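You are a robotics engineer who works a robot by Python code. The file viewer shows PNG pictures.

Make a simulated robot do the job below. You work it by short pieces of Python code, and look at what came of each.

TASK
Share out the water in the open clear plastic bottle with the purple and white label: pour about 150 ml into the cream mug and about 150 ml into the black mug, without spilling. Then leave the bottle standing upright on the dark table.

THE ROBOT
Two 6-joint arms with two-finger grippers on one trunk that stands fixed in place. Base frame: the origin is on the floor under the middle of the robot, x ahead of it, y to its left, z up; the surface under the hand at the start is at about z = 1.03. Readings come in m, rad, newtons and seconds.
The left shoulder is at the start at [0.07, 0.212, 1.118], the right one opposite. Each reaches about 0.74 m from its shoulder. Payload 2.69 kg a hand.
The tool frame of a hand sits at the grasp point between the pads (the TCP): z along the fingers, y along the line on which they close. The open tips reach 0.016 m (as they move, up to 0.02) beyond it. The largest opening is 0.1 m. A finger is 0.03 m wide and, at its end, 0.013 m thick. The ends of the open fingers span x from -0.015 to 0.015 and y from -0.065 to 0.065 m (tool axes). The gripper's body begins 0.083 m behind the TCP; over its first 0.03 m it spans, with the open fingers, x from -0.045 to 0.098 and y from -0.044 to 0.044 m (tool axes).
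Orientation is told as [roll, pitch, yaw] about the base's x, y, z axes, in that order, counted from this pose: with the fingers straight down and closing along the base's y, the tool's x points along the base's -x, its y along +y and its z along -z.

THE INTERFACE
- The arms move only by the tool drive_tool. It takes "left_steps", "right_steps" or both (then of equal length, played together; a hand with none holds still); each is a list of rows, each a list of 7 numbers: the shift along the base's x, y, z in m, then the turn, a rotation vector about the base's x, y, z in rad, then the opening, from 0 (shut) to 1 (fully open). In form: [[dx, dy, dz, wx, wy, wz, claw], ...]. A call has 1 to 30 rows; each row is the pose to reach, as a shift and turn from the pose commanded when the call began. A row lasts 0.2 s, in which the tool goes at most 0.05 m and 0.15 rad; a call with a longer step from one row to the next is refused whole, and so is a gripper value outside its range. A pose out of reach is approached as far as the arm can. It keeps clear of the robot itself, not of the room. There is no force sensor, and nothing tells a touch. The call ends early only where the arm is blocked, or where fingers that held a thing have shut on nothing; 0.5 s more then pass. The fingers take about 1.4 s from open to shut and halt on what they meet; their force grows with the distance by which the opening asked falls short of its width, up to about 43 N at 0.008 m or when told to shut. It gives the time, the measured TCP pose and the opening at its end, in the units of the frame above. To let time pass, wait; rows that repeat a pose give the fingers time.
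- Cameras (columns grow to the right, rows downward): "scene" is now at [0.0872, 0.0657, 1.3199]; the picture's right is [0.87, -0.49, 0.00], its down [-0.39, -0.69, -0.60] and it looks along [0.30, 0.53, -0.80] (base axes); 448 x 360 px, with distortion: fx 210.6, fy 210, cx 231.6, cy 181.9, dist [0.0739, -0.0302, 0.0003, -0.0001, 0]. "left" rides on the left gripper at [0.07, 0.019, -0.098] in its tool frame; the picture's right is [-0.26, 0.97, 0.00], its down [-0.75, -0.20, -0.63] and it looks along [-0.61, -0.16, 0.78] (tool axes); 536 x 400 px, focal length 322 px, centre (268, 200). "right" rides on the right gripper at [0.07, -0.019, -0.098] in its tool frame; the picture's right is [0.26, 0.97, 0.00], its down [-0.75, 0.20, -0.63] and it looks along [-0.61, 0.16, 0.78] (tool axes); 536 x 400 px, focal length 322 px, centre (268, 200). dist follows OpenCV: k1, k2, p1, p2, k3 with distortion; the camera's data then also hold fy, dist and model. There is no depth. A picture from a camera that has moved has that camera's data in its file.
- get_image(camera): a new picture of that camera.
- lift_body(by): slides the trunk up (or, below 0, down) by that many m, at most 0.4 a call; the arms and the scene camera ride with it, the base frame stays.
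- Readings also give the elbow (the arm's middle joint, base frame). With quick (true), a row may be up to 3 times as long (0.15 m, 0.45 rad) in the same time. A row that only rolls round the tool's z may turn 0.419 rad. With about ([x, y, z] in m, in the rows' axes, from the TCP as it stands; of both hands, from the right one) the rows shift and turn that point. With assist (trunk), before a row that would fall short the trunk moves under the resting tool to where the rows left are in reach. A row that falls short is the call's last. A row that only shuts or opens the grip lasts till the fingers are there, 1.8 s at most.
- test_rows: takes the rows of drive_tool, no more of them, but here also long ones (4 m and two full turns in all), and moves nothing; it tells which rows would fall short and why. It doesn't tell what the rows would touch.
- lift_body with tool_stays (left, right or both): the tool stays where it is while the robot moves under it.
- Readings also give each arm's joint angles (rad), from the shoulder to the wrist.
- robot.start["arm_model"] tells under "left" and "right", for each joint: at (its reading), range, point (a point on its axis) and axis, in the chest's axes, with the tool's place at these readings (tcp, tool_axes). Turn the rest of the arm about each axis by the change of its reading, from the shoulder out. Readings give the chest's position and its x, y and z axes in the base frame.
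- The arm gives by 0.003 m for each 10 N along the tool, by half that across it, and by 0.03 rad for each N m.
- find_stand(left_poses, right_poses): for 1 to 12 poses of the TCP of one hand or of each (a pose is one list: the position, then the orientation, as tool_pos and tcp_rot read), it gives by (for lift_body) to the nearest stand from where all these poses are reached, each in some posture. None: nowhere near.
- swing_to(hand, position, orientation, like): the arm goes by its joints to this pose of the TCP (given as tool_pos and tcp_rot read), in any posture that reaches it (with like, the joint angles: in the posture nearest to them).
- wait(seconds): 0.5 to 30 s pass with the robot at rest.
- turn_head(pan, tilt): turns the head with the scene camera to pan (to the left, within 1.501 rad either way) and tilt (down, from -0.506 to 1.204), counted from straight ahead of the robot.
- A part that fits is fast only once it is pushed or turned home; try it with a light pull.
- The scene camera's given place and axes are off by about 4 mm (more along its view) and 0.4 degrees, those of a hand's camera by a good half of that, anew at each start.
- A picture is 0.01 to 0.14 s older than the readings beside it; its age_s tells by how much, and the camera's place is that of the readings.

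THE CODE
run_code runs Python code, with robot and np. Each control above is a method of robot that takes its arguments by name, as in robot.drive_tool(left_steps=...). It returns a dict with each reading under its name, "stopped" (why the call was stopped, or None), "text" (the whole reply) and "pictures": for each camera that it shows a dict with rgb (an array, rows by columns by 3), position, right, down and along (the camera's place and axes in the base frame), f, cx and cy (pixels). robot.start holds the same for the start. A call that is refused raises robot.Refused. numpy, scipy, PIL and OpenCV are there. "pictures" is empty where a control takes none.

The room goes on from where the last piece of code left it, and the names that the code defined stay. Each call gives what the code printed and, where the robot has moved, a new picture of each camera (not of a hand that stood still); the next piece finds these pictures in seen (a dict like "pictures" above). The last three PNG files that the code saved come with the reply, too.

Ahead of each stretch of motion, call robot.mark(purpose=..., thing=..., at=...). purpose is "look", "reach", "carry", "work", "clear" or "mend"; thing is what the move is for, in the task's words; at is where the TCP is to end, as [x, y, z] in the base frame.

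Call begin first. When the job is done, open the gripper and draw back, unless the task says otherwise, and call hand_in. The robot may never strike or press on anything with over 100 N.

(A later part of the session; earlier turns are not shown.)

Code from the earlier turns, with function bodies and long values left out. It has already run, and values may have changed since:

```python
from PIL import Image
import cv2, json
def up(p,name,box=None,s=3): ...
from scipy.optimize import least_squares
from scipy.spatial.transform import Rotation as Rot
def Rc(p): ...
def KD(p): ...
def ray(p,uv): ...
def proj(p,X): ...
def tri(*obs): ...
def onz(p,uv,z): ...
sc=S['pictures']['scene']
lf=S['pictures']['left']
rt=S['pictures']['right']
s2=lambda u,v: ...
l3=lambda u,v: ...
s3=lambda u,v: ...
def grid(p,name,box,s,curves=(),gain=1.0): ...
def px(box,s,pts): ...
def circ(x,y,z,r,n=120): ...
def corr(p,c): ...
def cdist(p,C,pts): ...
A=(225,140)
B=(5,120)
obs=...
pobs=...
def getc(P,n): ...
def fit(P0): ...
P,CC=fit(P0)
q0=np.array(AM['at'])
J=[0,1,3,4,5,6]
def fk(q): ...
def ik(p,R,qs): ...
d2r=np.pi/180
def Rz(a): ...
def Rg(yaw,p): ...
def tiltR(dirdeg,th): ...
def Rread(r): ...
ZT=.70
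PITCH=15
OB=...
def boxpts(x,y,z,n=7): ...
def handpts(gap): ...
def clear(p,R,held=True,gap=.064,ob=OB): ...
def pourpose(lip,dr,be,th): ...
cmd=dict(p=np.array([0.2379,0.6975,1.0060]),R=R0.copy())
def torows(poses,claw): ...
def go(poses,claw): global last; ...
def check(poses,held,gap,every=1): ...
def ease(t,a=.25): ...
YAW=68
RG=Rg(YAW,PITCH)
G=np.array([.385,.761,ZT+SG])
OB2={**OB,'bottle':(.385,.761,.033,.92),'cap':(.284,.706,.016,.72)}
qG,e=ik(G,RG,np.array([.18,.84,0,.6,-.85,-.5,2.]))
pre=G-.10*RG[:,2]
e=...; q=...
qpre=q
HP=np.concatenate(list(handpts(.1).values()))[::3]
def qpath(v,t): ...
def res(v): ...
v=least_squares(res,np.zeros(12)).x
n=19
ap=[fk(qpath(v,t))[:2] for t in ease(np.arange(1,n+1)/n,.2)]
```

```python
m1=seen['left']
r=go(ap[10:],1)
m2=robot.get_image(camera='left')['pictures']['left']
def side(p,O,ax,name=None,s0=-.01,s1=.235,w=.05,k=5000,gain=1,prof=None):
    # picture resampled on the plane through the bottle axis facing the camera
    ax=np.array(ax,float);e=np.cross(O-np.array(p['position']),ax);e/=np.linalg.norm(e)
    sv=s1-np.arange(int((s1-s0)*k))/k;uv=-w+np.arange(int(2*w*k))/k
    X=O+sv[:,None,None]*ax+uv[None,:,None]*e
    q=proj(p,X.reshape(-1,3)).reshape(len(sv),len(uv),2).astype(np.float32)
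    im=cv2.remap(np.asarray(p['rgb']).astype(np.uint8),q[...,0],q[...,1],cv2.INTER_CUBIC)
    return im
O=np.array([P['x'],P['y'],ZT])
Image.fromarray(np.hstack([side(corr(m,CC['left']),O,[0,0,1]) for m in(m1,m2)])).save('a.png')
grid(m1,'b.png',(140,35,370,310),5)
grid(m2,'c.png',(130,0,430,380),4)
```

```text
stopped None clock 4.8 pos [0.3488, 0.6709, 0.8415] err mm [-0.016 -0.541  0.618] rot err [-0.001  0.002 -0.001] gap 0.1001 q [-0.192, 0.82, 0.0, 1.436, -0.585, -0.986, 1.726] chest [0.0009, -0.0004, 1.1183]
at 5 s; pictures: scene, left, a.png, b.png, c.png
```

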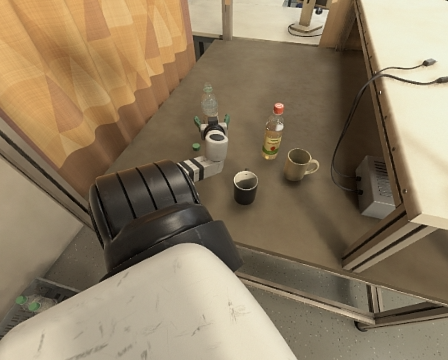

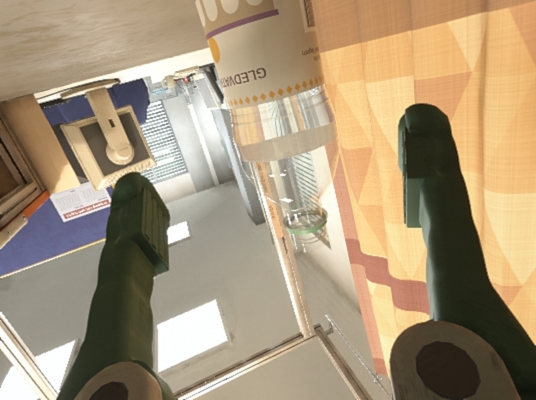

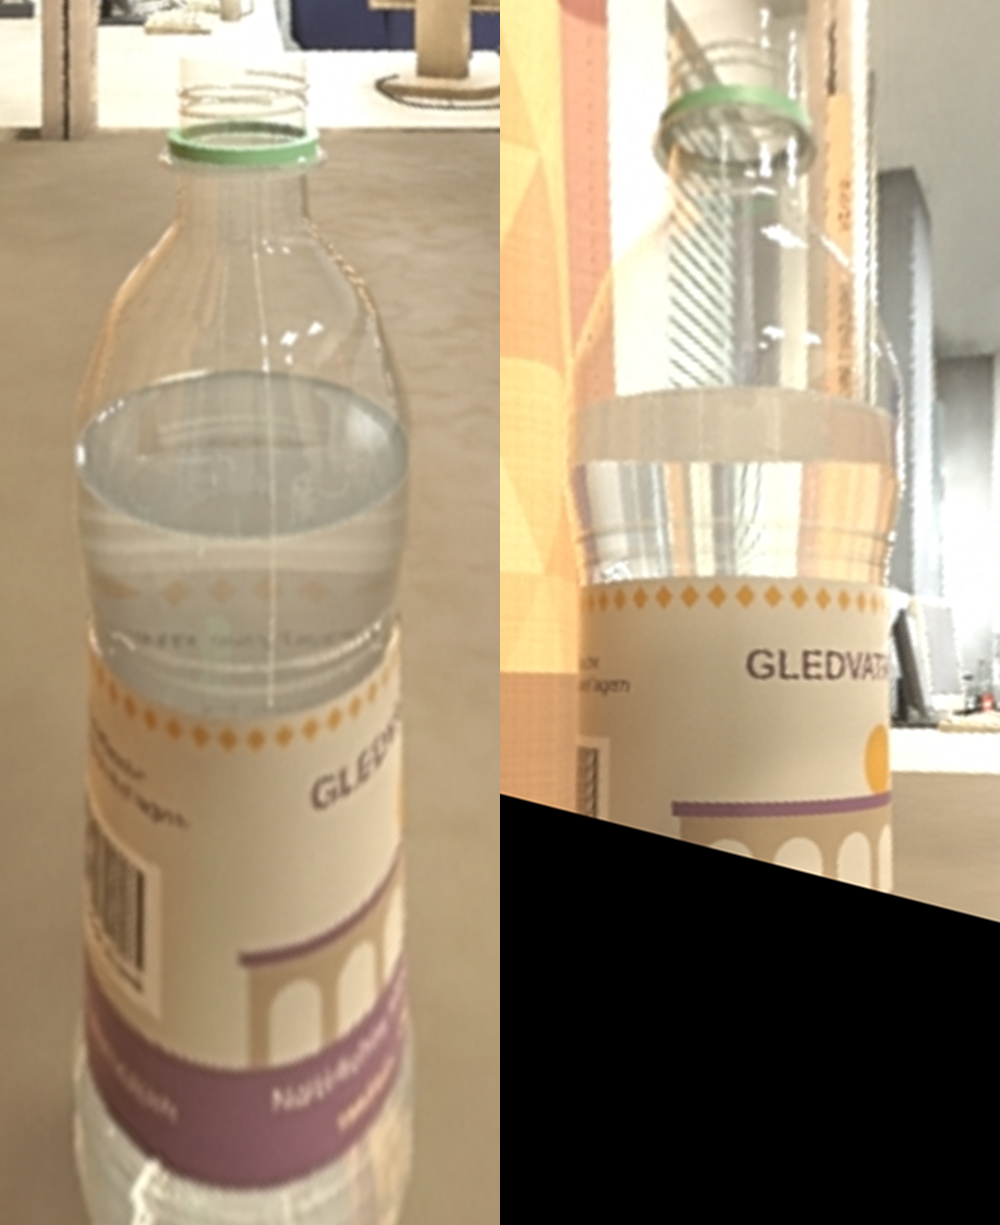

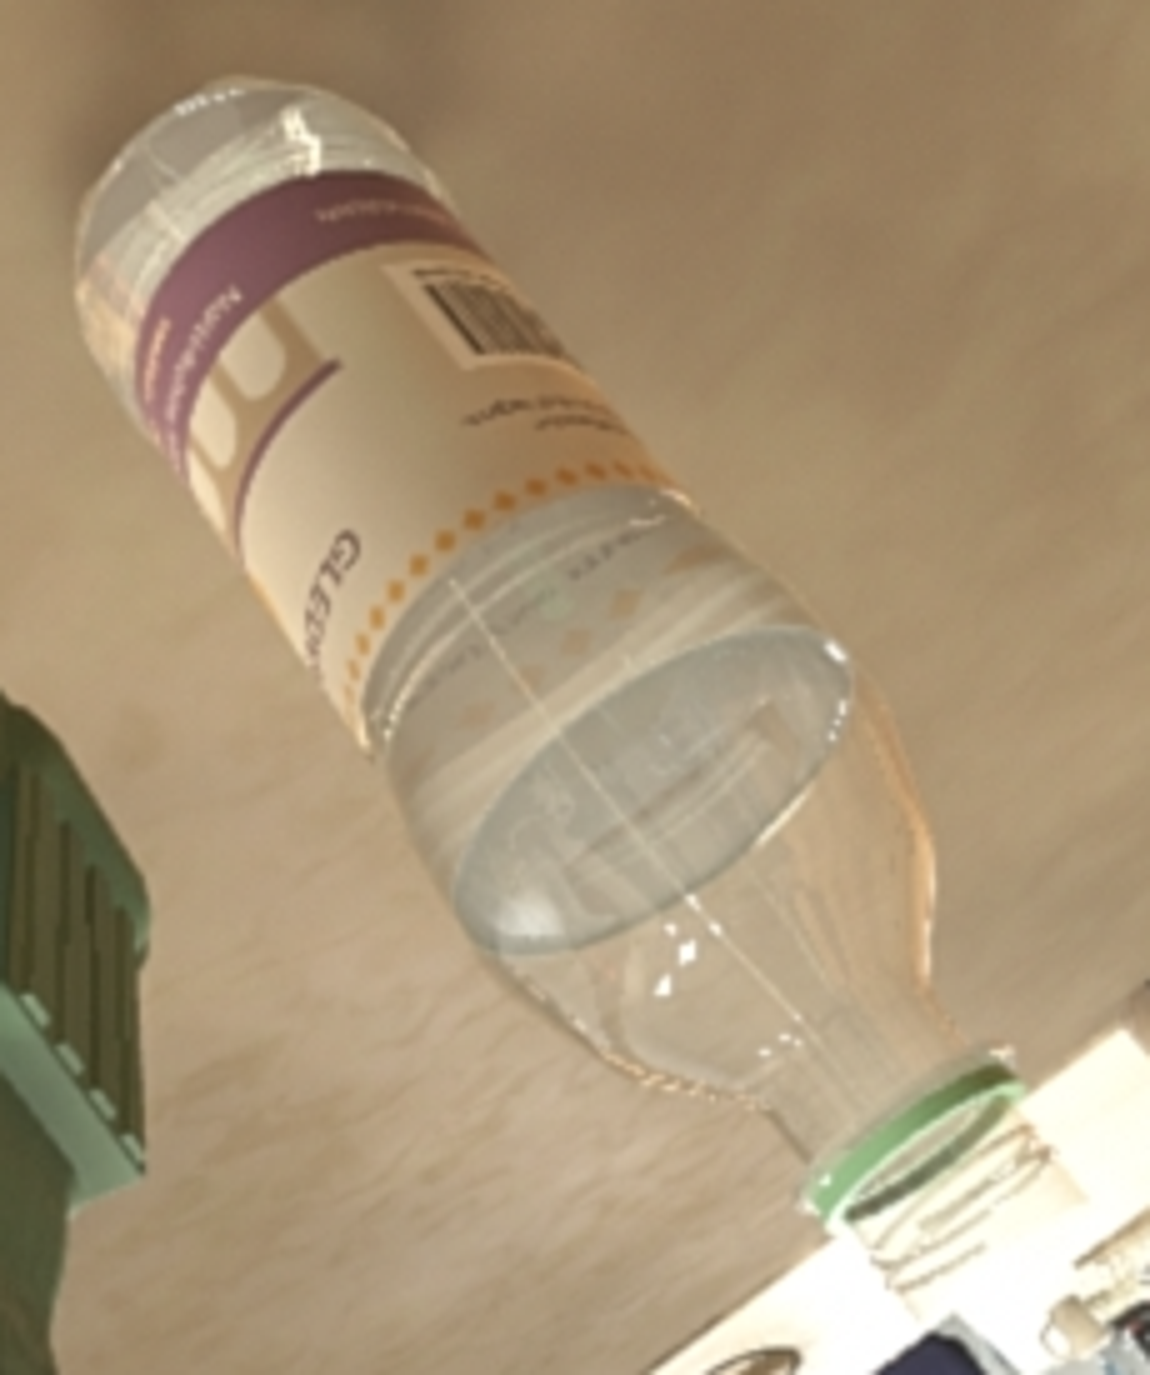

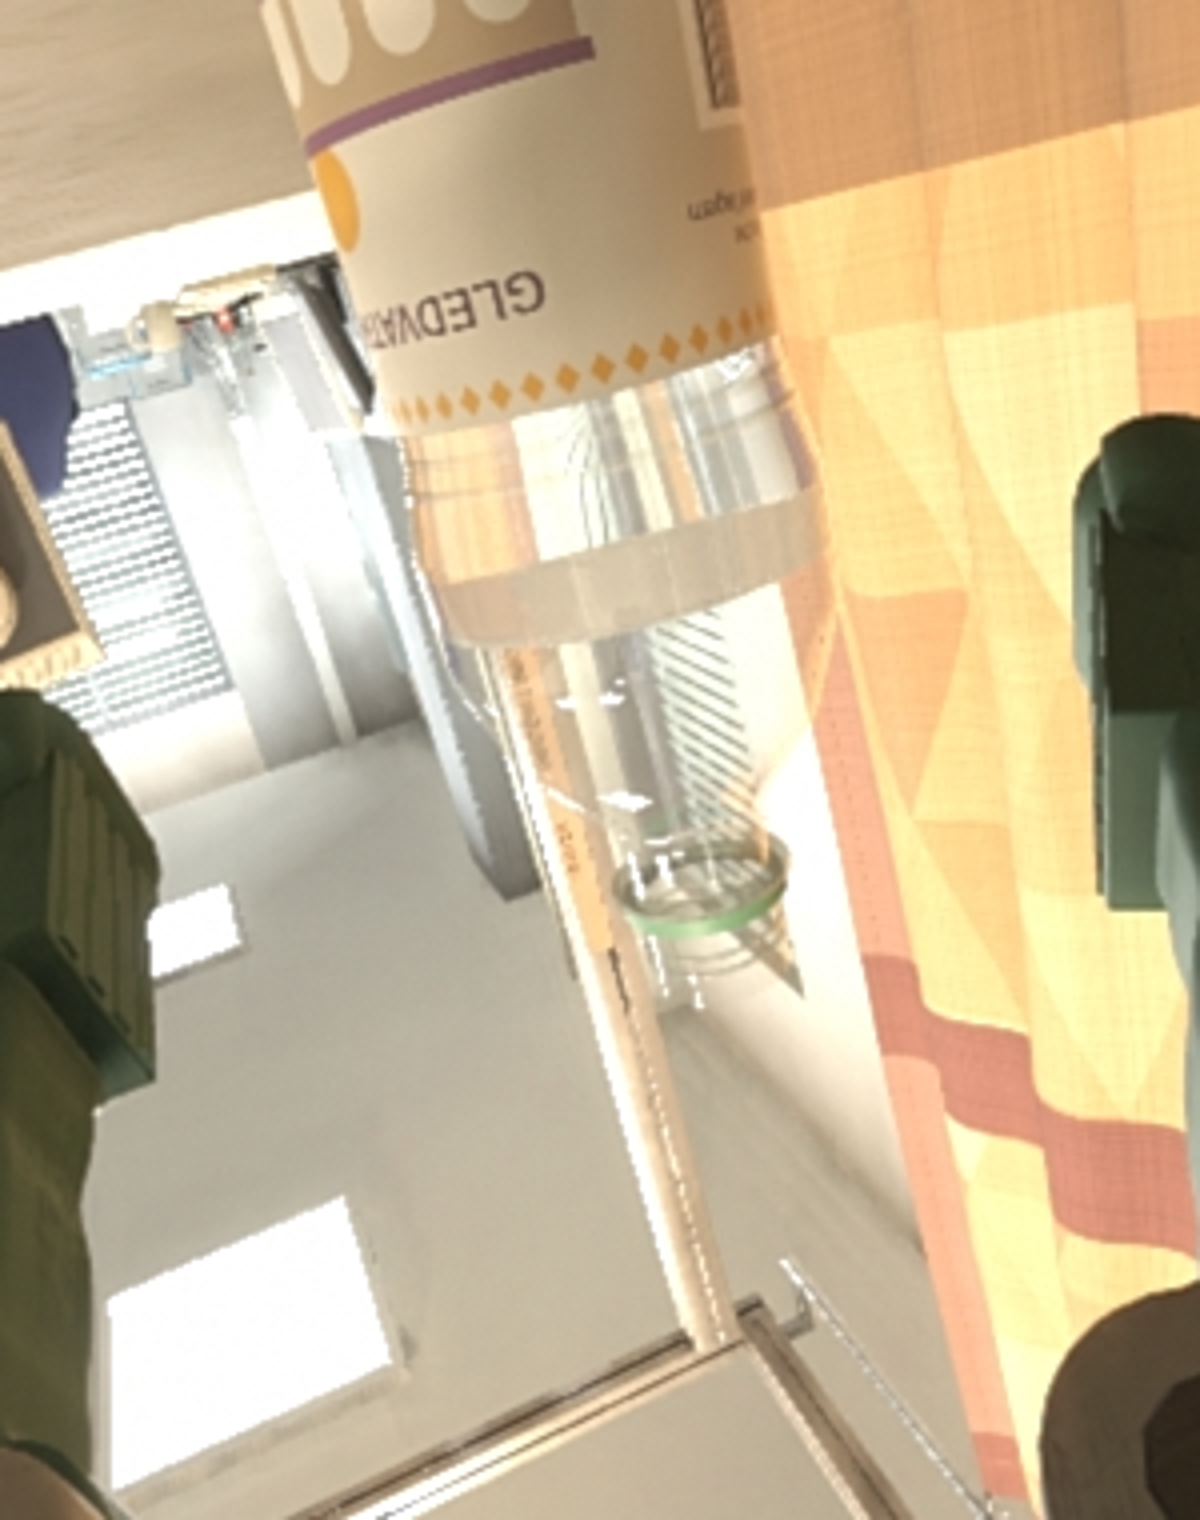

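```python
B1=(140,35);B2=(130,0)
obs=[o for o in obs if o[0]!='mouth']+[
('wat','left',m1,px(B1,5,[(453,895),(470,845),(510,785),(560,737),(630,680),(700,643),(770,626),(825,637),(852,680),(835,745),(800,795),(765,840),(690,895),(620,930),(540,955),(480,940)]),.6),
('ltop','left',m1,px(B1,5,[(362,715),(375,655),(410,603),(470,548),(540,505),(610,484),(670,490)]),.6),
('lbot','left',m1,px(B1,5,[(135,380),(145,320),(180,262),(230,212),(290,178),(350,168),(410,185)]),.6),
('ring','left',m1,px(B1,5,[(828,1215),(855,1180),(895,1143),(945,1108),(995,1085),(1020,1090)]),.6),
('ltop','left',m2,px(B2,4,[(400,436),(470,428),(540,413),(610,394),(700,364),(760,339)]),.6),
('wat','left',m2,px(B2,4,[(470,644),(520,648),(580,642),(650,625),(720,605),(780,580),(820,550)]),.7),
('ring','left',m2,px(B2,4,[(630,921),(665,937),(710,933),(750,917),(780,893)]),1.),
]
pobs+= [('bar','left',m1,px(B1,5,[(338,364)])[0],.6),('bar','left',m2,px(B2,4,[(592,46)])[0],.6)]
P.update(barx=.36,bary=.745,barz=.773)
P,CC=fit(P)
scc,lfc,rtc=corr(sc,CC['scene']),corr(lf,CC['left']),corr(rt,CC['right'])
m1c,m2c=corr(m1,CC['left']),corr(m2,CC['left'])
O=np.array([P['x'],P['y'],ZT])
def sil(p,uv):
    o,d=ray(p,uv);t=((O-o)[:2]@d[:2])/(d[:2]@d[:2]);X=o+t*d;return round((X[2]-ZT)*1000,1),round(np.linalg.norm((X-O)[:2])*1000,1)
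for pts in([(77,250),(82,325),(110,390),(150,432),(185,485),(240,570),(300,660),(360,748),(385,778),(410,835),(450,905),(490,965),(540,1020),(600,1062),(650,1086),(700,1098),(755,1110),(780,1135),(810,1175),(880,1275),(915,1320)],[(380,105),(430,165),(460,215),(500,270),(590,378),(690,500),(730,540),(780,580),(830,635),(880,695),(915,780),(935,870),(935,940),(933,995),(955,1025),(1055,1150),(1090,1205)]):
    print([tuple(map(float,sil(m1c,uv))) for uv in px(B1,5,pts)])
for pts in([(260,10),(305,145),(345,280),(388,420),(403,470),(412,540),(428,610),(445,670),(470,715),(510,760),(550,795),(590,815)],[(728,30),(745,150),(778,330),(800,390),(820,460),(833,540),(836,610),(825,680),(800,740),(765,785)]):
    print([tuple(map(float,sil(m2c,uv))) for uv in px(B2,4,pts)])
im=np.hstack([side(m,O,[0,0,1],s0=.11,s1=.24,w=.04,k=8000) for m in(m1c,m2c)]);im=(255*(im/255.)**2).astype(np.uint8)
Image.fromarray(im).save('a.png')
```

```text
chi2 75.03765670059545 197
{'bx': (0.3299, 0.001), 'by': (0.3998, 0.0015), 'bz': (0.7923, 0.0013), 'br': (0.0372, 0.0002), 'cx': (0.5468, 0.0015), 'cy': (0.3978, 0.0017), 'cz': (0.7928, 0.0016), 'cr': (0.0378, 0.0003), 'x': (0.3814, 0.0006), 'y': (0.7623, 0.001), 'ringz': (0.906, 0.0006), 'ringr': (0.0144, 0.0002), 'watz': (0.8446, 0.0007), 'watr': (0.0326, 0.0002), 'mouthz': (14.8206, 0.0), 'mouthr': (8.1583, 0.0), 'ltopz': (0.8128, 0.0008), 'lbotz': (0.7326, 0.0012), 'lr': (0.0311, 0.0003), 'capx': (0.2804, 0.0011), 'capy': (0.7065, 0.0012), 'capz': (0.7141, 0.0026), 'redx': (0.5244, 0.0017), 'redy': (0.5247, 0.0016), 'redz': (0.9249, 0.0013), 'barx': (0.3586, 0.0007), 'bary': (0.7396, 0.0012), 'barz': (0.7732, 0.0009)}
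{'scene': array([ 0.001, -0.001, -0.005, -0.   , -0.002,  0.004]), 'left': array([-0.001, -0.003, -0.001, -0.005, -0.002,  0.003]), 'right': array([ 0.   , -0.001, -0.001, -0.001, -0.001,  0.001])}
[(-18.3, 25.9), (1.0, 32.5), (19.1, 34.4), (32.2, 32.5), (46.7, 32.3), (68.5, 32.2), (90.1, 31.9), (109.7, 31.4), (116.5, 30.7), (127.1, 32.1), (140.3, 32.6), (151.5, 32.4), (162.3, 30.7), (171.8, 27.1), (178.3, 23.3), (183.3, 18.8), (188.7, 13.9), (193.2, 13.1), (199.6, 12.9), (214.5, 12.9), (221.0, 12.5)]
[(2.8, 34.3), (22.2, 34.0), (35.3, 32.3), (50.4, 31.4), (79.7, 31.1), (109.3, 30.6), (119.3, 31.2), (130.1, 32.9), (142.0, 33.2), (154.0, 33.0), (166.5, 29.2), (177.7, 23.6), (184.9, 17.9), (190.4, 13.3), (195.2, 13.1), (214.8, 13.3), (222.3, 12.5)]
[(54.7, 31.5), (71.9, 30.8), (90.3, 30.8), (111.0, 30.6), (118.8, 30.6), (129.5, 32.4), (141.0, 33.2), (151.4, 33.3), (160.2, 31.5), (170.1, 27.1), (178.6, 22.1), (184.5, 16.3)]
[(72.9, 30.9), (88.1, 30.4), (113.0, 30.5), (122.3, 32.2), (133.3, 33.4), (146.1, 33.2), (157.6, 31.8), (169.3, 28.1), (179.4, 22.2), (186.7, 14.9)]
at 5 s; pictures: a.png
```

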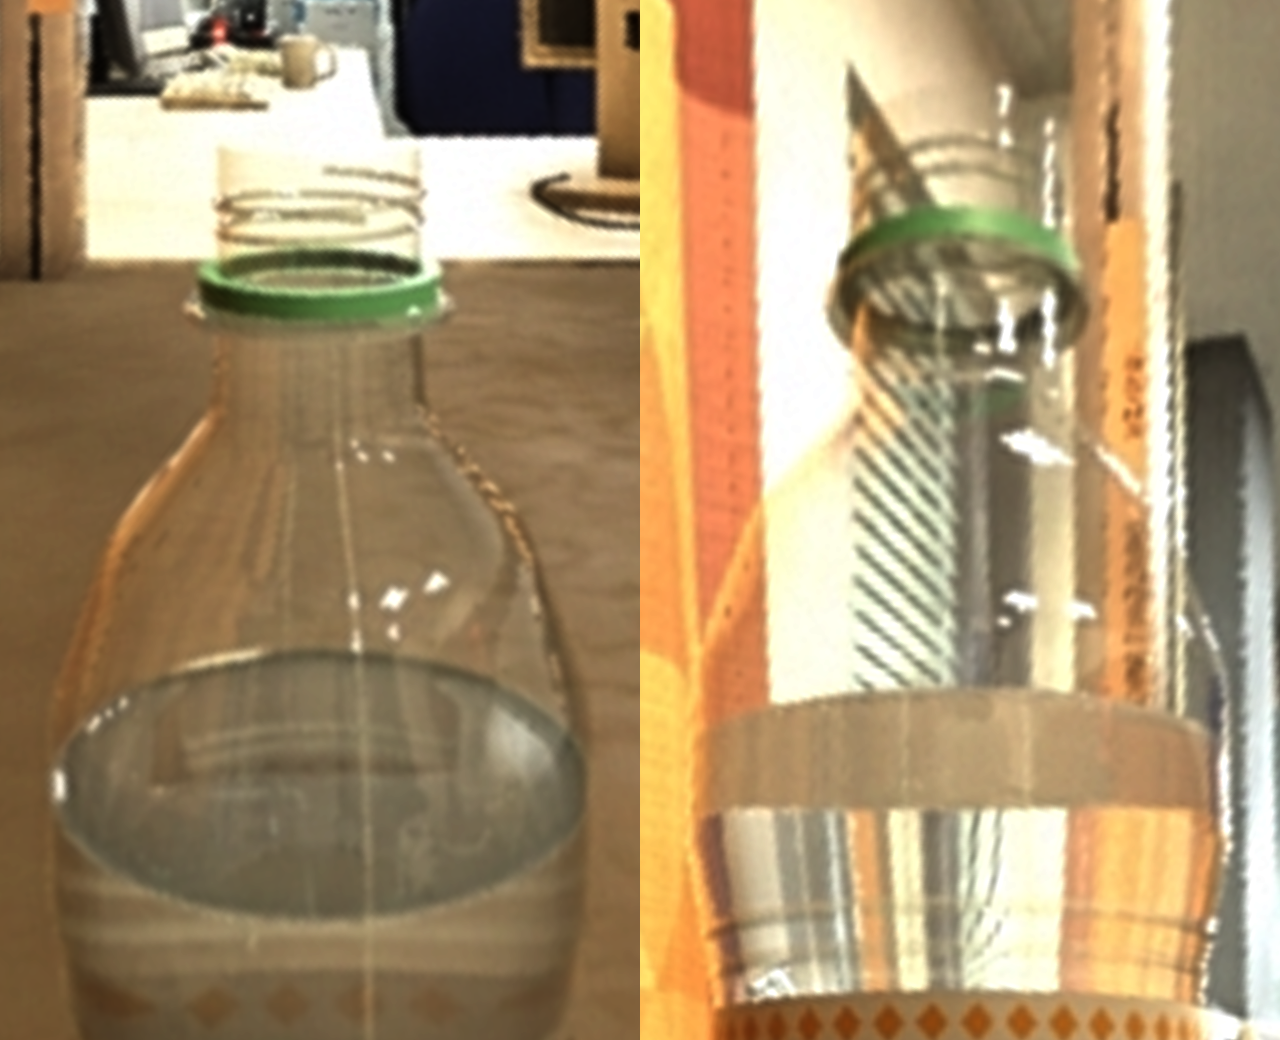

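```python
SG=.106;H=.2215
G=np.array([P['x'],P['y'],ZT+SG])-.0015*np.array([np.cos(YAW*d2r),np.sin(YAW*d2r),0])
p0=cmd['p'].copy();c1=G-.055*RG[:,2]
ap=[((1-t)**2*p0+2*t*(1-t)*c1+t*t*G,RG) for t in ease(np.arange(1,9)/8,.35)]
check(ap,False,.1)
print(robot.test_rows(left_steps=np.array(torows(ap,1)).tolist())['text'])
```

```text
0 [0.35  0.674 0.839] step 0.003 0.0 [-0.187  0.819  1.418 -0.59  -0.974  1.736] 0.0 {'fing': (55, 'bottle'), 'body': (47, 'black')}
1 [0.352 0.683 0.835] step 0.01 0.0 [-0.165  0.821  1.358 -0.6   -0.934  1.753] 0.0 {'fing': (47, 'bottle'), 'body': (45, 'black')}
2 [0.357 0.697 0.829] step 0.016 0.0 [-0.125  0.824  1.251 -0.622 -0.863  1.785] 0.0 {'fing': (35, 'bottle'), 'body': (44, 'black')}
3 [0.363 0.714 0.822] step 0.019 0.0 [-0.069  0.826  1.113 -0.66  -0.776  1.828] 0.0 {'fing': (23, 'bottle'), 'body': (42, 'black')}
4 [0.369 0.731 0.815] step 0.02 0.0 [ 0.001  0.829  0.95  -0.722 -0.676  1.89 ] 0.0 {'fing': (15, 'bottle'), 'body': (40, 'black')}
5 [0.375 0.748 0.81 ] step 0.018 0.0 [ 0.079  0.834  0.771 -0.818 -0.573  1.981] 0.0 {'fing': (13, 'bottle'), 'body': (30, 'cap')}
6 [0.379 0.758 0.807] step 0.011 0.0 [ 0.139  0.84   0.636 -0.919 -0.5    2.076] 0.0 {'fing': (13, 'bottle'), 'body': (22, 'cap')}
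7 [0.381 0.761 0.806] step 0.004 0.0 [ 0.162  0.844  0.584 -0.966 -0.473  2.121] 0.0 {'fing': (13, 'bottle'), 'body': (20, 'cap')}
every row is in reach
at 5 s; pictures: scene
```

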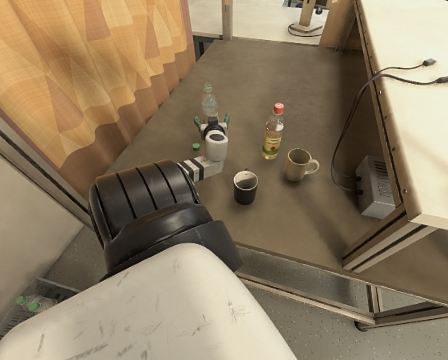

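```python
robot.mark(purpose='reach',thing='open clear plastic bottle with the purple and white label',at=G.tolist())
r=go(ap,1)
m3=robot.get_image(camera='left')['pictures']['left']
grid(corr(m3,CC['left']),'a.png',(90,0,480,400),3,[circ(*getc(P,n)) for n in('ring','wat','ltop')]+[circ(P['x'],P['y'],ZT+H,.0125,40)])
```

```text
stopped None clock 6.8 pos [0.3801, 0.7608, 0.8059] err mm [-0.718 -0.124 -0.1  ] rot err [ 0.001  0.002 -0.001] gap 0.1001 q [0.159, 0.845, 0.0, 0.586, -0.965, -0.473, 2.121] chest [0.0009, -0.0003, 1.1183]
at 7 s; pictures: scene, left, a.png
```

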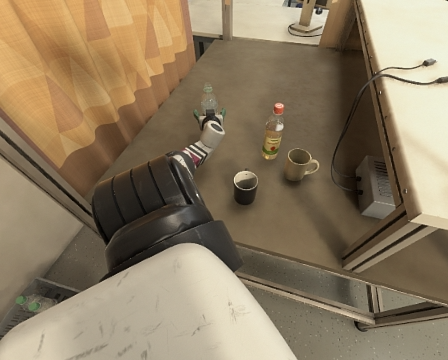

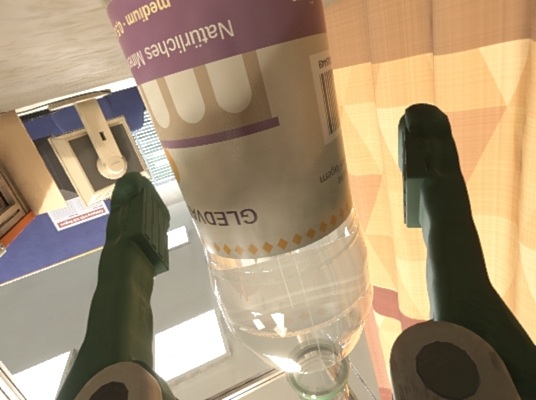

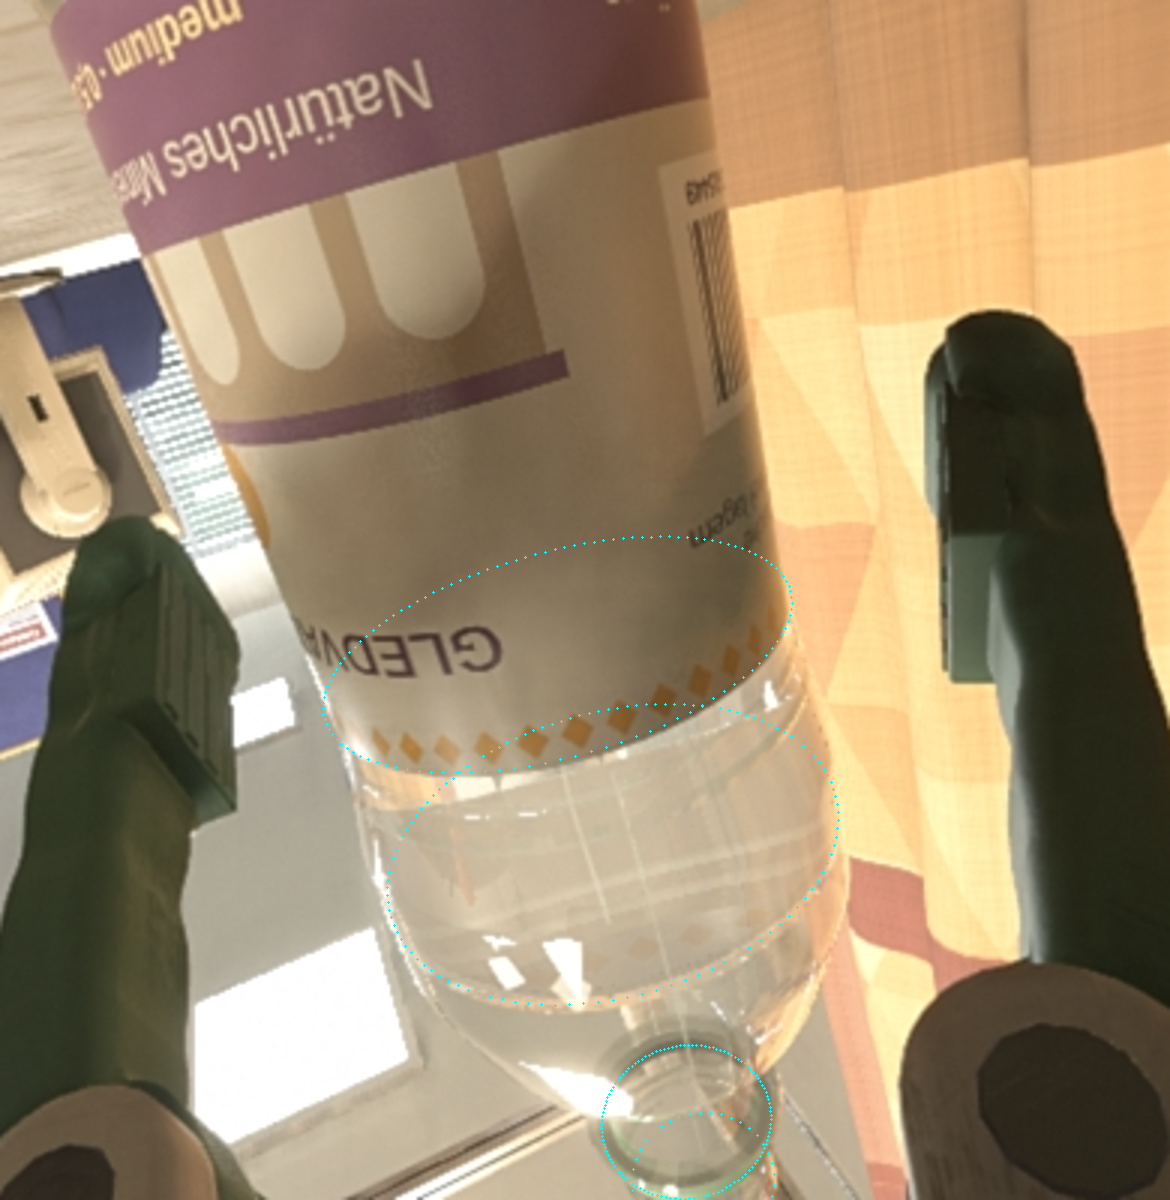

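```python
CL=.55
r=go([(G,RG)],CL)
m4=robot.get_image(camera='left')['pictures']['left']
grid(corr(m4,CC['left']),'a.png',(90,0,480,400),3,[circ(*getc(P,n)) for n in('ring','wat','ltop')]+[circ(P['x'],P['y'],ZT+H,.0125,40)])
rG=r
```

```text
stopped None clock 8.2 pos [0.3801, 0.7618, 0.8051] err mm [-0.718  0.876 -0.9  ] rot err [-0.    -0.001 -0.003] gap 0.0572 q [0.157, 0.845, 0.0, 0.588, -0.969, -0.473, 2.126] chest [0.0011, -0.0004, 1.1183]
at 8 s; pictures: scene, left, a.png
```

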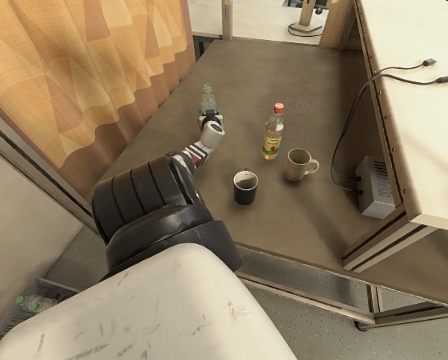

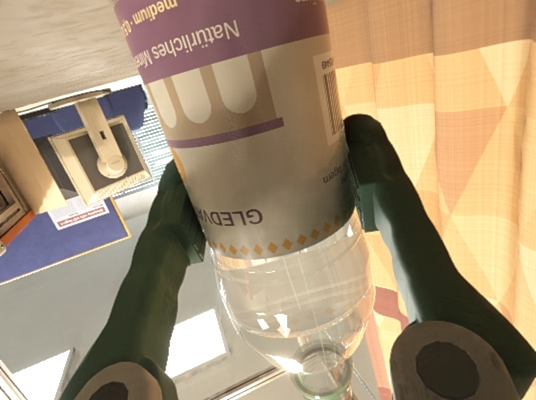

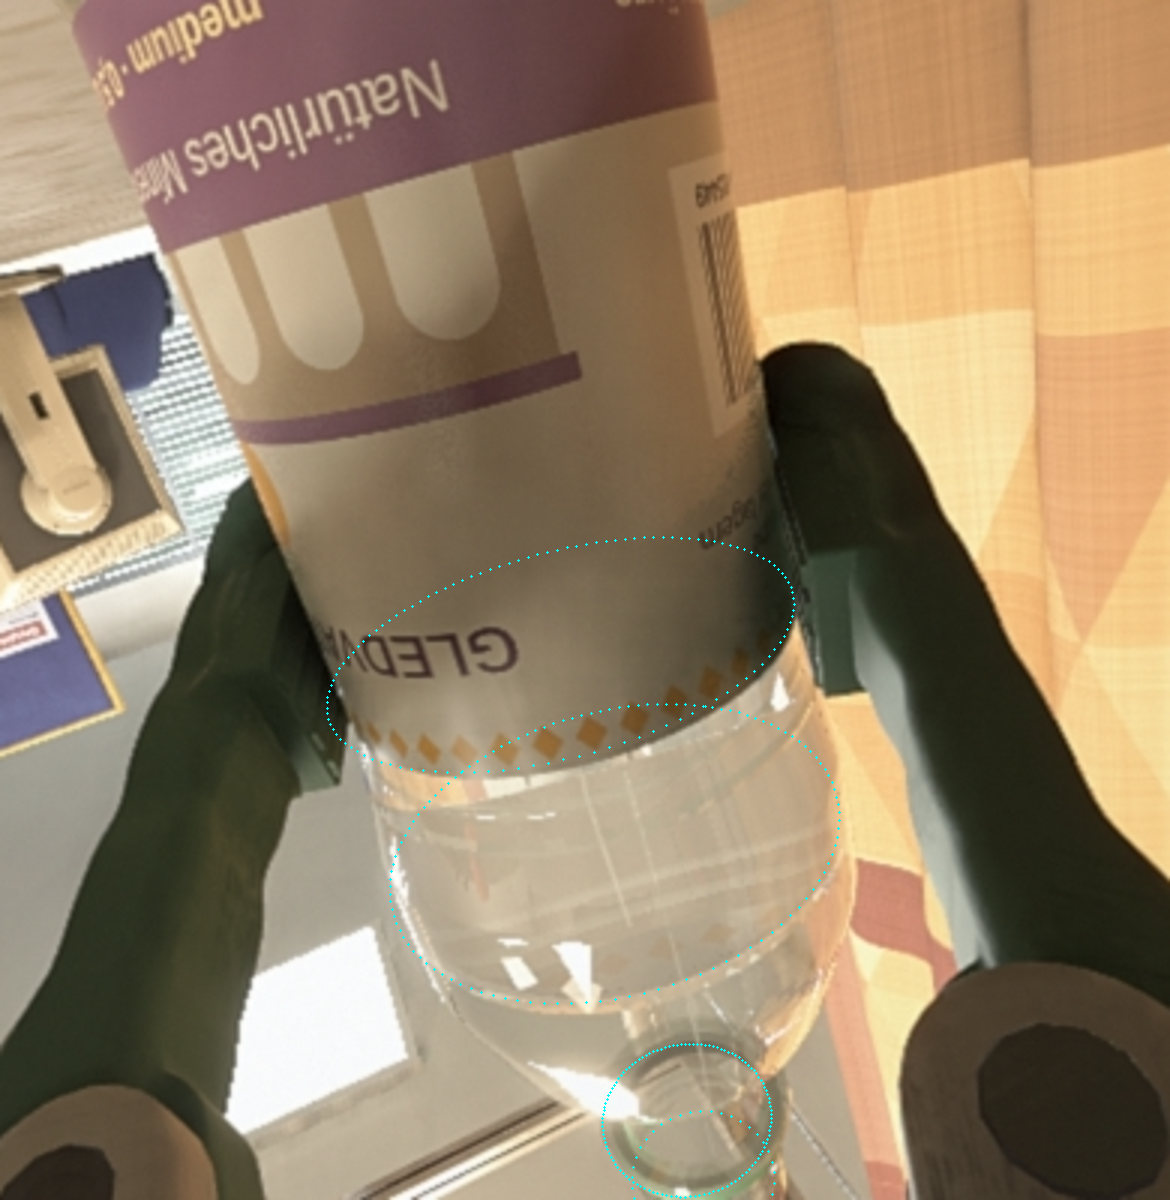

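```python
from scipy.ndimage import map_coordinates,gaussian_filter
from scipy.optimize import brentq
m3c=corr(m3,CC['left'])
def gray(p,s=1.0):
    g=np.log(np.asarray(p['rgb']).astype(float)+8)
    g=np.stack([gaussian_filter(g[...,k],s)-gaussian_filter(g[...,k],s+6) for k in range(3)],-1);return g
def samp(g,q): return np.stack([map_coordinates(g[...,k],[q[:,1],q[:,0]],order=1,mode='nearest') for k in range(3)],-1)
a0=np.arctan2(*(m3c['position']-O)[1::-1])
aa,s_=np.meshgrid(a0+np.linspace(-.9,.9,70),np.linspace(.036,.1115,110))
LB=np.c_[.0305*np.cos(aa.ravel()),.0305*np.sin(aa.ravel()),s_.ravel()]
q_=proj(m3c,LB+O);LB=LB[q_[:,1]>10]
def camT(p): return Rc(p).T,np.array(p['position'])
def bpose(p,v0=np.zeros(6)):
    pc=corr(p,CC['left']);piv=np.array([0,0,SG]);v=np.array(v0,float)
    for s in(4,2,1):
        ref=samp(gray(m3,s),proj(m3c,LB+O));g=gray(p,s)
        f=lambda v:(samp(g,proj(m3c,Rot.from_rotvec(v[3:]).apply(LB-piv)+piv+v[:3]+O))-ref).ravel()
        def jac(v):
            h=np.r_[[5e-5]*3,[1e-3]*3];return np.array([(f(v+np.eye(6)[i]*h[i])-f(v-np.eye(6)[i]*h[i]))/2/h[i] for i in range(6)]).T
        o=least_squares(f,v,jac,loss='soft_l1',f_scale=.03,x_scale=np.r_[[1e-3]*3,[.02]*3]);v=o.x
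    Ra,ta=camT(m3c);Rb,tb=camT(pc);M=Rb@np.linalg.inv(Ra);Rv=Rot.from_rotvec(v[3:]).as_matrix()
    Ob=M@(O+piv+v[:3]-Rv@piv-ta)+tb;RB=M@Rv
    print('in-hand shift mm (fwd,left,up)',Rz(-YAW)@v[:3]*1000,'turn deg',Rz(-YAW)@v[3:]/d2r,'tilt',round(np.arccos(min(1,RB[2,2]/np.linalg.norm(RB[:,2])))/d2r,2))
    return pc,Ob,RB,v
pc,Ob,RB,v4=bpose(m4)
Image.fromarray(np.hstack([side(m3c,O,[0,0,1],s0=.10,s1=.25,k=6000),side(pc,Ob,RB[:,2],s0=.10,s1=.25,k=6000)])).save('a.png')
prof=np.array([(0,.024),(.005,.029),(.012,.032),(.025,.0325),(.032,.0303),(.118,.0303),(.132,.0323),(.15,.0326),(.16,.031),(.17,.0272),(.178,.0225),(.188,.0132),(.2015,.0128),(.202,.0165),(.206,.015),(.207,.013),(.2215,.0127)])
pin=np.array([(.002,.020),(.006,.028),(.012,.0315),(.025,.0321),(.032,.0299),(.118,.0299),(.132,.0319),(.15,.0322),(.16,.0306),(.17,.0268),(.178,.022),(.188,.0125),(.2,.011),(.2215,.011)])
sv=np.linspace(.002,H,1000);rv=np.interp(sv,*pin.T);ds=sv[1]-sv[0]
def vol(th,lev):  # lev: height of the surface over the base centre
    t=max(th,.01)*d2r;u=np.clip((lev-sv*np.cos(t))/np.sin(t)/rv,-1,1)
    return (rv**2*(np.arccos(-u)+u*np.sqrt(1-u*u))).sum()*ds*1e6
def liplev(th): return H*np.cos(th*d2r)-.011*np.sin(th*d2r)
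print('V0',vol(0,.1446),'full',vol(0,.23),vol(0,.18))
for th in(60,65,68,70,72,74,76,78,80,82,83,84,85,86,87,88,89,90,91,92): print(th,round(vol(th,liplev(th))),round(vol(th,liplev(th)+.002)))
```

```text
in-hand shift mm (fwd,left,up) [0.477 0.784 0.616] turn deg [-0.202 -0.394 -1.319] tilt 0.56
V0 410.82962297564615 full 523.1441592458884 503.0239955365515
60 510 514
65 498 504
68 487 494
70 477 486
72 466 476
74 452 463
76 434 447
78 409 425
80 373 393
82 330 352
83 307 329
84 283 305
85 258 281
86 234 256
87 209 232
88 185 207
89 161 183
90 138 159
91 115 136
92 94 114
at 8 s; pictures: a.png
```

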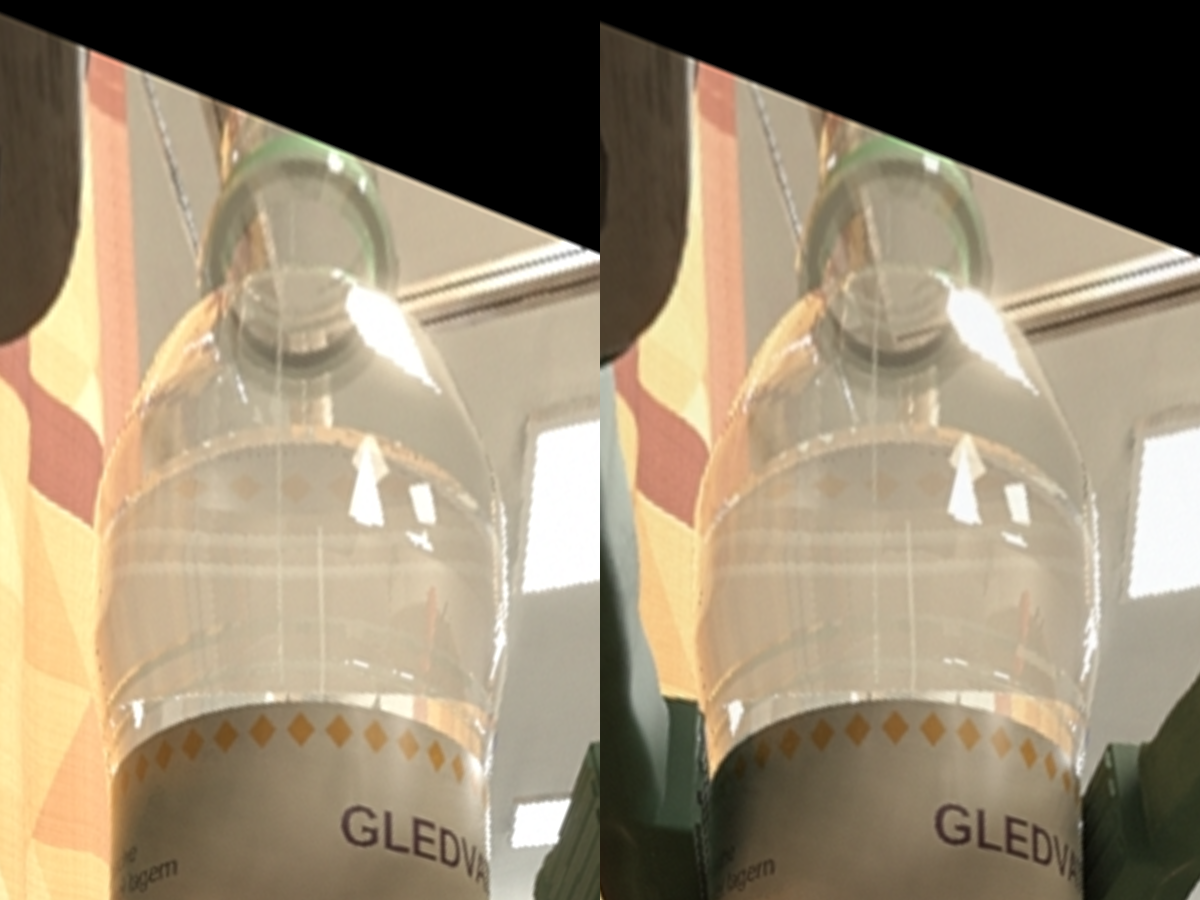

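```python
hp=tri((scc,px(A,13,[(283,378)])[0]),(lfc,px(B,10,[(1050,815)])[0]))[0];print(hp)
hd=hp[:2]-[P['bx'],P['by']];hd/=np.linalg.norm(hd)
OB={'black':(P['bx'],P['by'],.040,.794),'cream':(P['cx'],P['cy'],.040,.794),'red':(P['redx'],P['redy'],.031,.885),'redneck':(P['redx'],P['redy'],.018,.927)}
for k,d in enumerate((.045,.057,.067)): OB['h%d'%k]=(P['bx']+hd[0]*d,P['by']+hd[1]*d,.008,.787)
ss=np.linspace(0,H,60);botB=np.concatenate([circ(0,0,s-SG,np.interp(s,*prof.T),36) for s in ss])
def sethold(r,Ob,RB):
    global axT,mouthT
    Rt=Rread(r);a=RB[:,2]/np.linalg.norm(RB[:,2]);axT=Rt.T@a;mouthT=Rt.T@(Ob+H*a-np.array(r['left_tool_pos']))
sethold(rG,Ob,RB);print(axT,mouthT)
def lipof(p,R):
    a=R@axT;d=np.array([0,0,-1.])+a*a[2];d/=max(np.linalg.norm(d),1e-9)
    return p+R@mouthT+.011*d,np.arccos(a[2])/d2r
def pp(m,dr,be,th,h,back=.012):
    R=tiltR(dr,th)@Rg(dr+90-be,PITCH);lip=np.array([m[0]-back*np.cos(dr*d2r),m[1]-back*np.sin(dr*d2r),.793+h])
    return lip-lipof(np.zeros(3),R)[0],R
CM=(P['cx'],P['cy']);BM=(P['bx'],P['by']);DRC=-35;BEC=35
from scipy.interpolate import PchipInterpolator,CubicSpline
def keypath(keys,n,a=.2):
    K=np.array(keys,float);f=PchipInterpolator(K[:,0],K[:,1:]);out=[]
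    for t in ease(np.arange(1,n+1)/n,a):
        v=f(K[0,0]+t*(K[-1,0]-K[0,0]));out.append((v[:3],tiltR(v[4],v[5])@Rg(v[3],PITCH)))
    return out
yc=DRC+90-BEC
keys=[(0,*G,YAW,DRC,0),(.13,.379,.745,.85,66,DRC,0),(.4,.375,.63,.905,45,DRC,8),(.65,.41,.51,.908,26,DRC,35),(.84,*pp(CM,DRC,BEC,58,.12,.018)[0],yc,DRC,58),(1,*pp(CM,DRC,BEC,71,.055)[0],yc,DRC,71)]
path=keypath(keys,29)
check(path,True,.058)
print(robot.test_rows(left_steps=np.array(torows(path+[pp(CM,DRC,BEC,86,.028)],.52)).tolist())['text'])
for th,h in((75,.04),(78,.033),(82,.03),(85,.028)): print(clear(*pp(CM,DRC,BEC,th,h),True,.058))
```

```text
[0.366 0.45  0.776]
[-0.964  0.005 -0.266] [-0.113  0.    -0.03 ]
0 [0.381 0.761 0.807] step 0.001 0.0 [ 0.157  0.845  0.597 -0.949 -0.479  2.104] 0.0 {'fing': (88, 'table'), 'body': (34, 'table'), 'bot': (1, 'table')}
1 [0.381 0.76  0.812] step 0.004 0.001 [ 0.143  0.849  0.638 -0.9   -0.496  2.057] 0.0 {'fing': (93, 'table'), 'body': (38, 'table'), 'bot': (6, 'table')}
2 [0.38  0.759 0.819] step 0.007 0.002 [ 0.12   0.857  0.705 -0.825 -0.526  1.988] 0.0 {'fing': (99, 'table'), 'body': (45, 'table'), 'bot': (13, 'table')}
3 [0.38  0.756 0.828] step 0.01 0.006 [ 0.086  0.869  0.796 -0.738 -0.567  1.909] 0.0 {'fing': (109, 'table'), 'body': (55, 'table'), 'bot': (22, 'table')}
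4 [0.38  0.751 0.839] step 0.012 0.011 [ 0.043  0.888  0.905 -0.652 -0.617  1.834] 0.0 {'fing': (120, 'table'), 'body': (66, 'table'), 'bot': (33, 'table')}
5 [0.379 0.744 0.851] step 0.014 0.016 [-0.005  0.91   1.02  -0.577 -0.669  1.776] 0.0 {'fing': (132, 'table'), 'body': (78, 'table'), 'bot': (45, 'table')}
6 [0.378 0.733 0.863] step 0.016 0.032 [-0.067  0.936  1.148 -0.517 -0.716  1.732] 0.0 {'fing': (143, 'table'), 'body': (89, 'black'), 'bot': (56, 'table')}
7 [0.377 0.717 0.874] step 0.02 0.053 [-0.142  0.969  1.287 -0.473 -0.756  1.7  ] 0.0 {'fing': (144, 'red'), 'body': (96, 'black'), 'bot': (68, 'table')}
8 [0.377 0.698 0.885] step 0.022 0.068 [-0.223  1.006  1.424 -0.443 -0.785  1.679] 0.0 {'fing': (139, 'red'), 'body': (100, 'h2'), 'bot': (78, 'table')}
9 [0.376 0.676 0.894] step 0.023 0.076 [-0.301  1.044  1.548 -0.425 -0.804  1.664] 0.0 {'fing': (132, 'red'), 'body': (95, 'h2'), 'bot': (87, 'table')}
10 [0.375 0.654 0.901] step 0.023 0.078 [-0.371  1.08   1.656 -0.416 -0.816  1.649] 0.0 {'fing': (120, 'red'), 'body': (89, 'black'), 'bot': (93, 'table')}
11 [0.375 0.634 0.905] step 0.021 0.074 [-0.425  1.103  1.744 -0.413 -0.824  1.622] 0.0 {'fing': (106, 'red'), 'body': (82, 'black'), 'bot': (97, 'table')}
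12 [0.376 0.613 0.906] step 0.021 0.075 [-0.455  1.107  1.82  -0.401 -0.837  1.554] 0.0 {'fing': (92, 'red'), 'body': (76, 'black'), 'bot': (97, 'table')}
13 [0.38  0.59  0.907] step 0.023 0.094 [-0.457  1.093  1.904 -0.358 -0.869  1.412] 0.0 {'fing': (77, 'red'), 'body': (70, 'black'), 'bot': (98, 'red')}
14 [0.387 0.567 0.907] step 0.024 0.107 [-0.43   1.061  1.991 -0.285 -0.927  1.209] 0.0 {'fing': (65, 'red'), 'body': (64, 'black'), 'bot': (82, 'redneck')}
15 [0.395 0.545 0.908] step 0.024 0.112 [-0.374  1.012  2.072 -0.198 -1.017  0.976] 0.0 {'fing': (58, 'red'), 'body': (59, 'black'), 'bot': (67, 'redneck')}
16 [0.403 0.525 0.908] step 0.021 0.11 [-0.297  0.949  2.136 -0.121 -1.133  0.746] 0.0 {'fing': (57, 'red'), 'body': (59, 'black'), 'bot': (56, 'redneck')}
17 [0.41  0.51  0.908] step 0.017 0.099 [-0.212  0.88   2.173 -0.073 -1.256  0.546] 0.0 {'fing': (58, 'red'), 'body': (63, 'black'), 'bot': (50, 'redneck')}
18 [0.419 0.497 0.903] step 0.017 0.097 [-0.115  0.783  2.174 -0.067 -1.369  0.349] 0.0 {'fing': (57, 'red'), 'body': (65, 'black'), 'bot': (44, 'redneck')}
19 [0.43  0.484 0.893] step 0.02 0.102 [-0.019  0.662  2.135 -0.108 -1.456  0.153] 0.0 {'fing': (52, 'red'), 'body': (62, 'black'), 'bot': (36, 'red')}
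20 [0.44  0.474 0.879] step 0.02 0.098 [ 0.056  0.555  2.069 -0.175 -1.504 -0.005] 0.0 {'fing': (39, 'red'), 'body': (57, 'black'), 'bot': (29, 'red')}
21 [0.446 0.469 0.865] step 0.016 0.087 [ 0.102  0.479  1.999 -0.245 -1.519 -0.114] 0.0 {'fing': (31, 'red'), 'body': (51, 'black'), 'bot': (26, 'h2')}
22 [0.446 0.468 0.854] step 0.011 0.073 [ 0.12   0.434  1.944 -0.304 -1.517 -0.18 ] 0.0 {'fing': (28, 'red'), 'body': (45, 'black'), 'bot': (24, 'h2')}
23 [0.446 0.468 0.844] step 0.01 0.063 [ 0.131  0.4    1.893 -0.357 -1.507 -0.228] 0.0 {'fing': (27, 'red'), 'body': (40, 'black'), 'bot': (23, 'h2')}
24 [0.446 0.469 0.835] step 0.008 0.047 [ 0.137  0.376  1.851 -0.396 -1.495 -0.258] 0.0 {'fing': (27, 'red'), 'body': (35, 'black'), 'bot': (22, 'h2')}
25 [0.445 0.469 0.829] step 0.007 0.034 [ 0.14   0.36   1.82  -0.425 -1.484 -0.276] 0.0 {'fing': (27, 'red'), 'body': (31, 'black'), 'bot': (21, 'h2')}
26 [0.444 0.47  0.824] step 0.005 0.022 [ 0.14   0.35   1.799 -0.443 -1.475 -0.287] 0.0 {'fing': (27, 'red'), 'body': (28, 'black'), 'bot': (20, 'h2')}
27 [0.444 0.47  0.821] step 0.003 0.013 [ 0.14   0.344  1.786 -0.453 -1.47  -0.292] 0.0 {'fing': (27, 'red'), 'body': (26, 'black'), 'bot': (20, 'h2')}
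28 [0.444 0.47  0.82 ] step 0.001 0.004 [ 0.14   0.342  1.782 -0.457 -1.468 -0.293] 0.0 {'fing': (27, 'red'), 'body': (26, 'black'), 'bot': (20, 'h2')}
every row is in reach
{'fing': (28, 'red'), 'body': (22, 'black'), 'bot': (15, 'h2')}
{'fing': (28, 'red'), 'body': (25, 'black'), 'bot': (16, 'h2')}
{'fing': (27, 'red'), 'body': (35, 'black'), 'bot': (18, 'cream')}
{'fing': (26, 'red'), 'body': (40, 'black'), 'bot': (17, 'cream')}
at 8 s; pictures: scene
```

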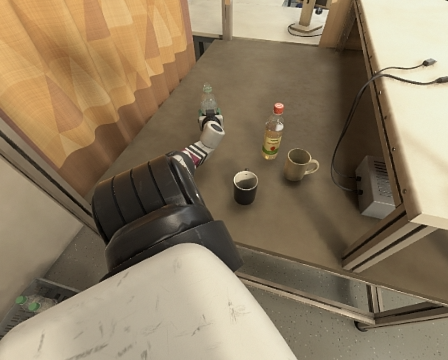

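```python
CL=.52;DRC=-36;yc=DRC+90-BEC
keys=[(0,*G,YAW,DRC,0),(.13,.379,.745,.85,66,DRC,0),(.4,.375,.63,.905,45,DRC,8),(.65,.41,.51,.908,26,DRC,35),(.84,*pp(CM,DRC,BEC,58,.12,.018)[0],yc,DRC,58)]
path=keypath(keys,27)
robot.mark(purpose='carry',thing='open clear plastic bottle, to the cream mug',at=path[-1][0].tolist())
r=go(path,CL)
def pics():
    return [robot.get_image(camera=c)['pictures'][c] for c in('scene','left','right')]
s_,l_,r_=pics()
pc,Ob,RB,vh=bpose(l_,v4);sethold(r,Ob,RB);print(lipof(np.array(r['left_tool_pos']),Rread(r)))
up(s_,'a.png',(130,60,370,260),5)
grid(pc,'b.png',(0,0,536,400),2,[circ(*getc(P,'crim')),circ(*getc(P,'brim')),circ(P['redx'],P['redy'],P['redz'],.015)])
```

```text
stopped None clock 14.6 pos [0.4473, 0.471, 0.8603] err mm [-0.119  1.052 -0.124] rot err [-0.004 -0.     0.002] gap 0.0558 q [0.103, 0.476, 0.0, 1.983, -0.246, -1.506, -0.141] chest [0.0015, 0.0002, 1.1183]
in-hand shift mm (fwd,left,up) [-4.541 -3.102  3.372] turn deg [ -3.237  -7.629 -16.834] tilt 50.2
(array([0.522, 0.402, 0.925]), np.float64(50.201551773279746))
at 15 s; pictures: scene, left, a.png, b.png
```

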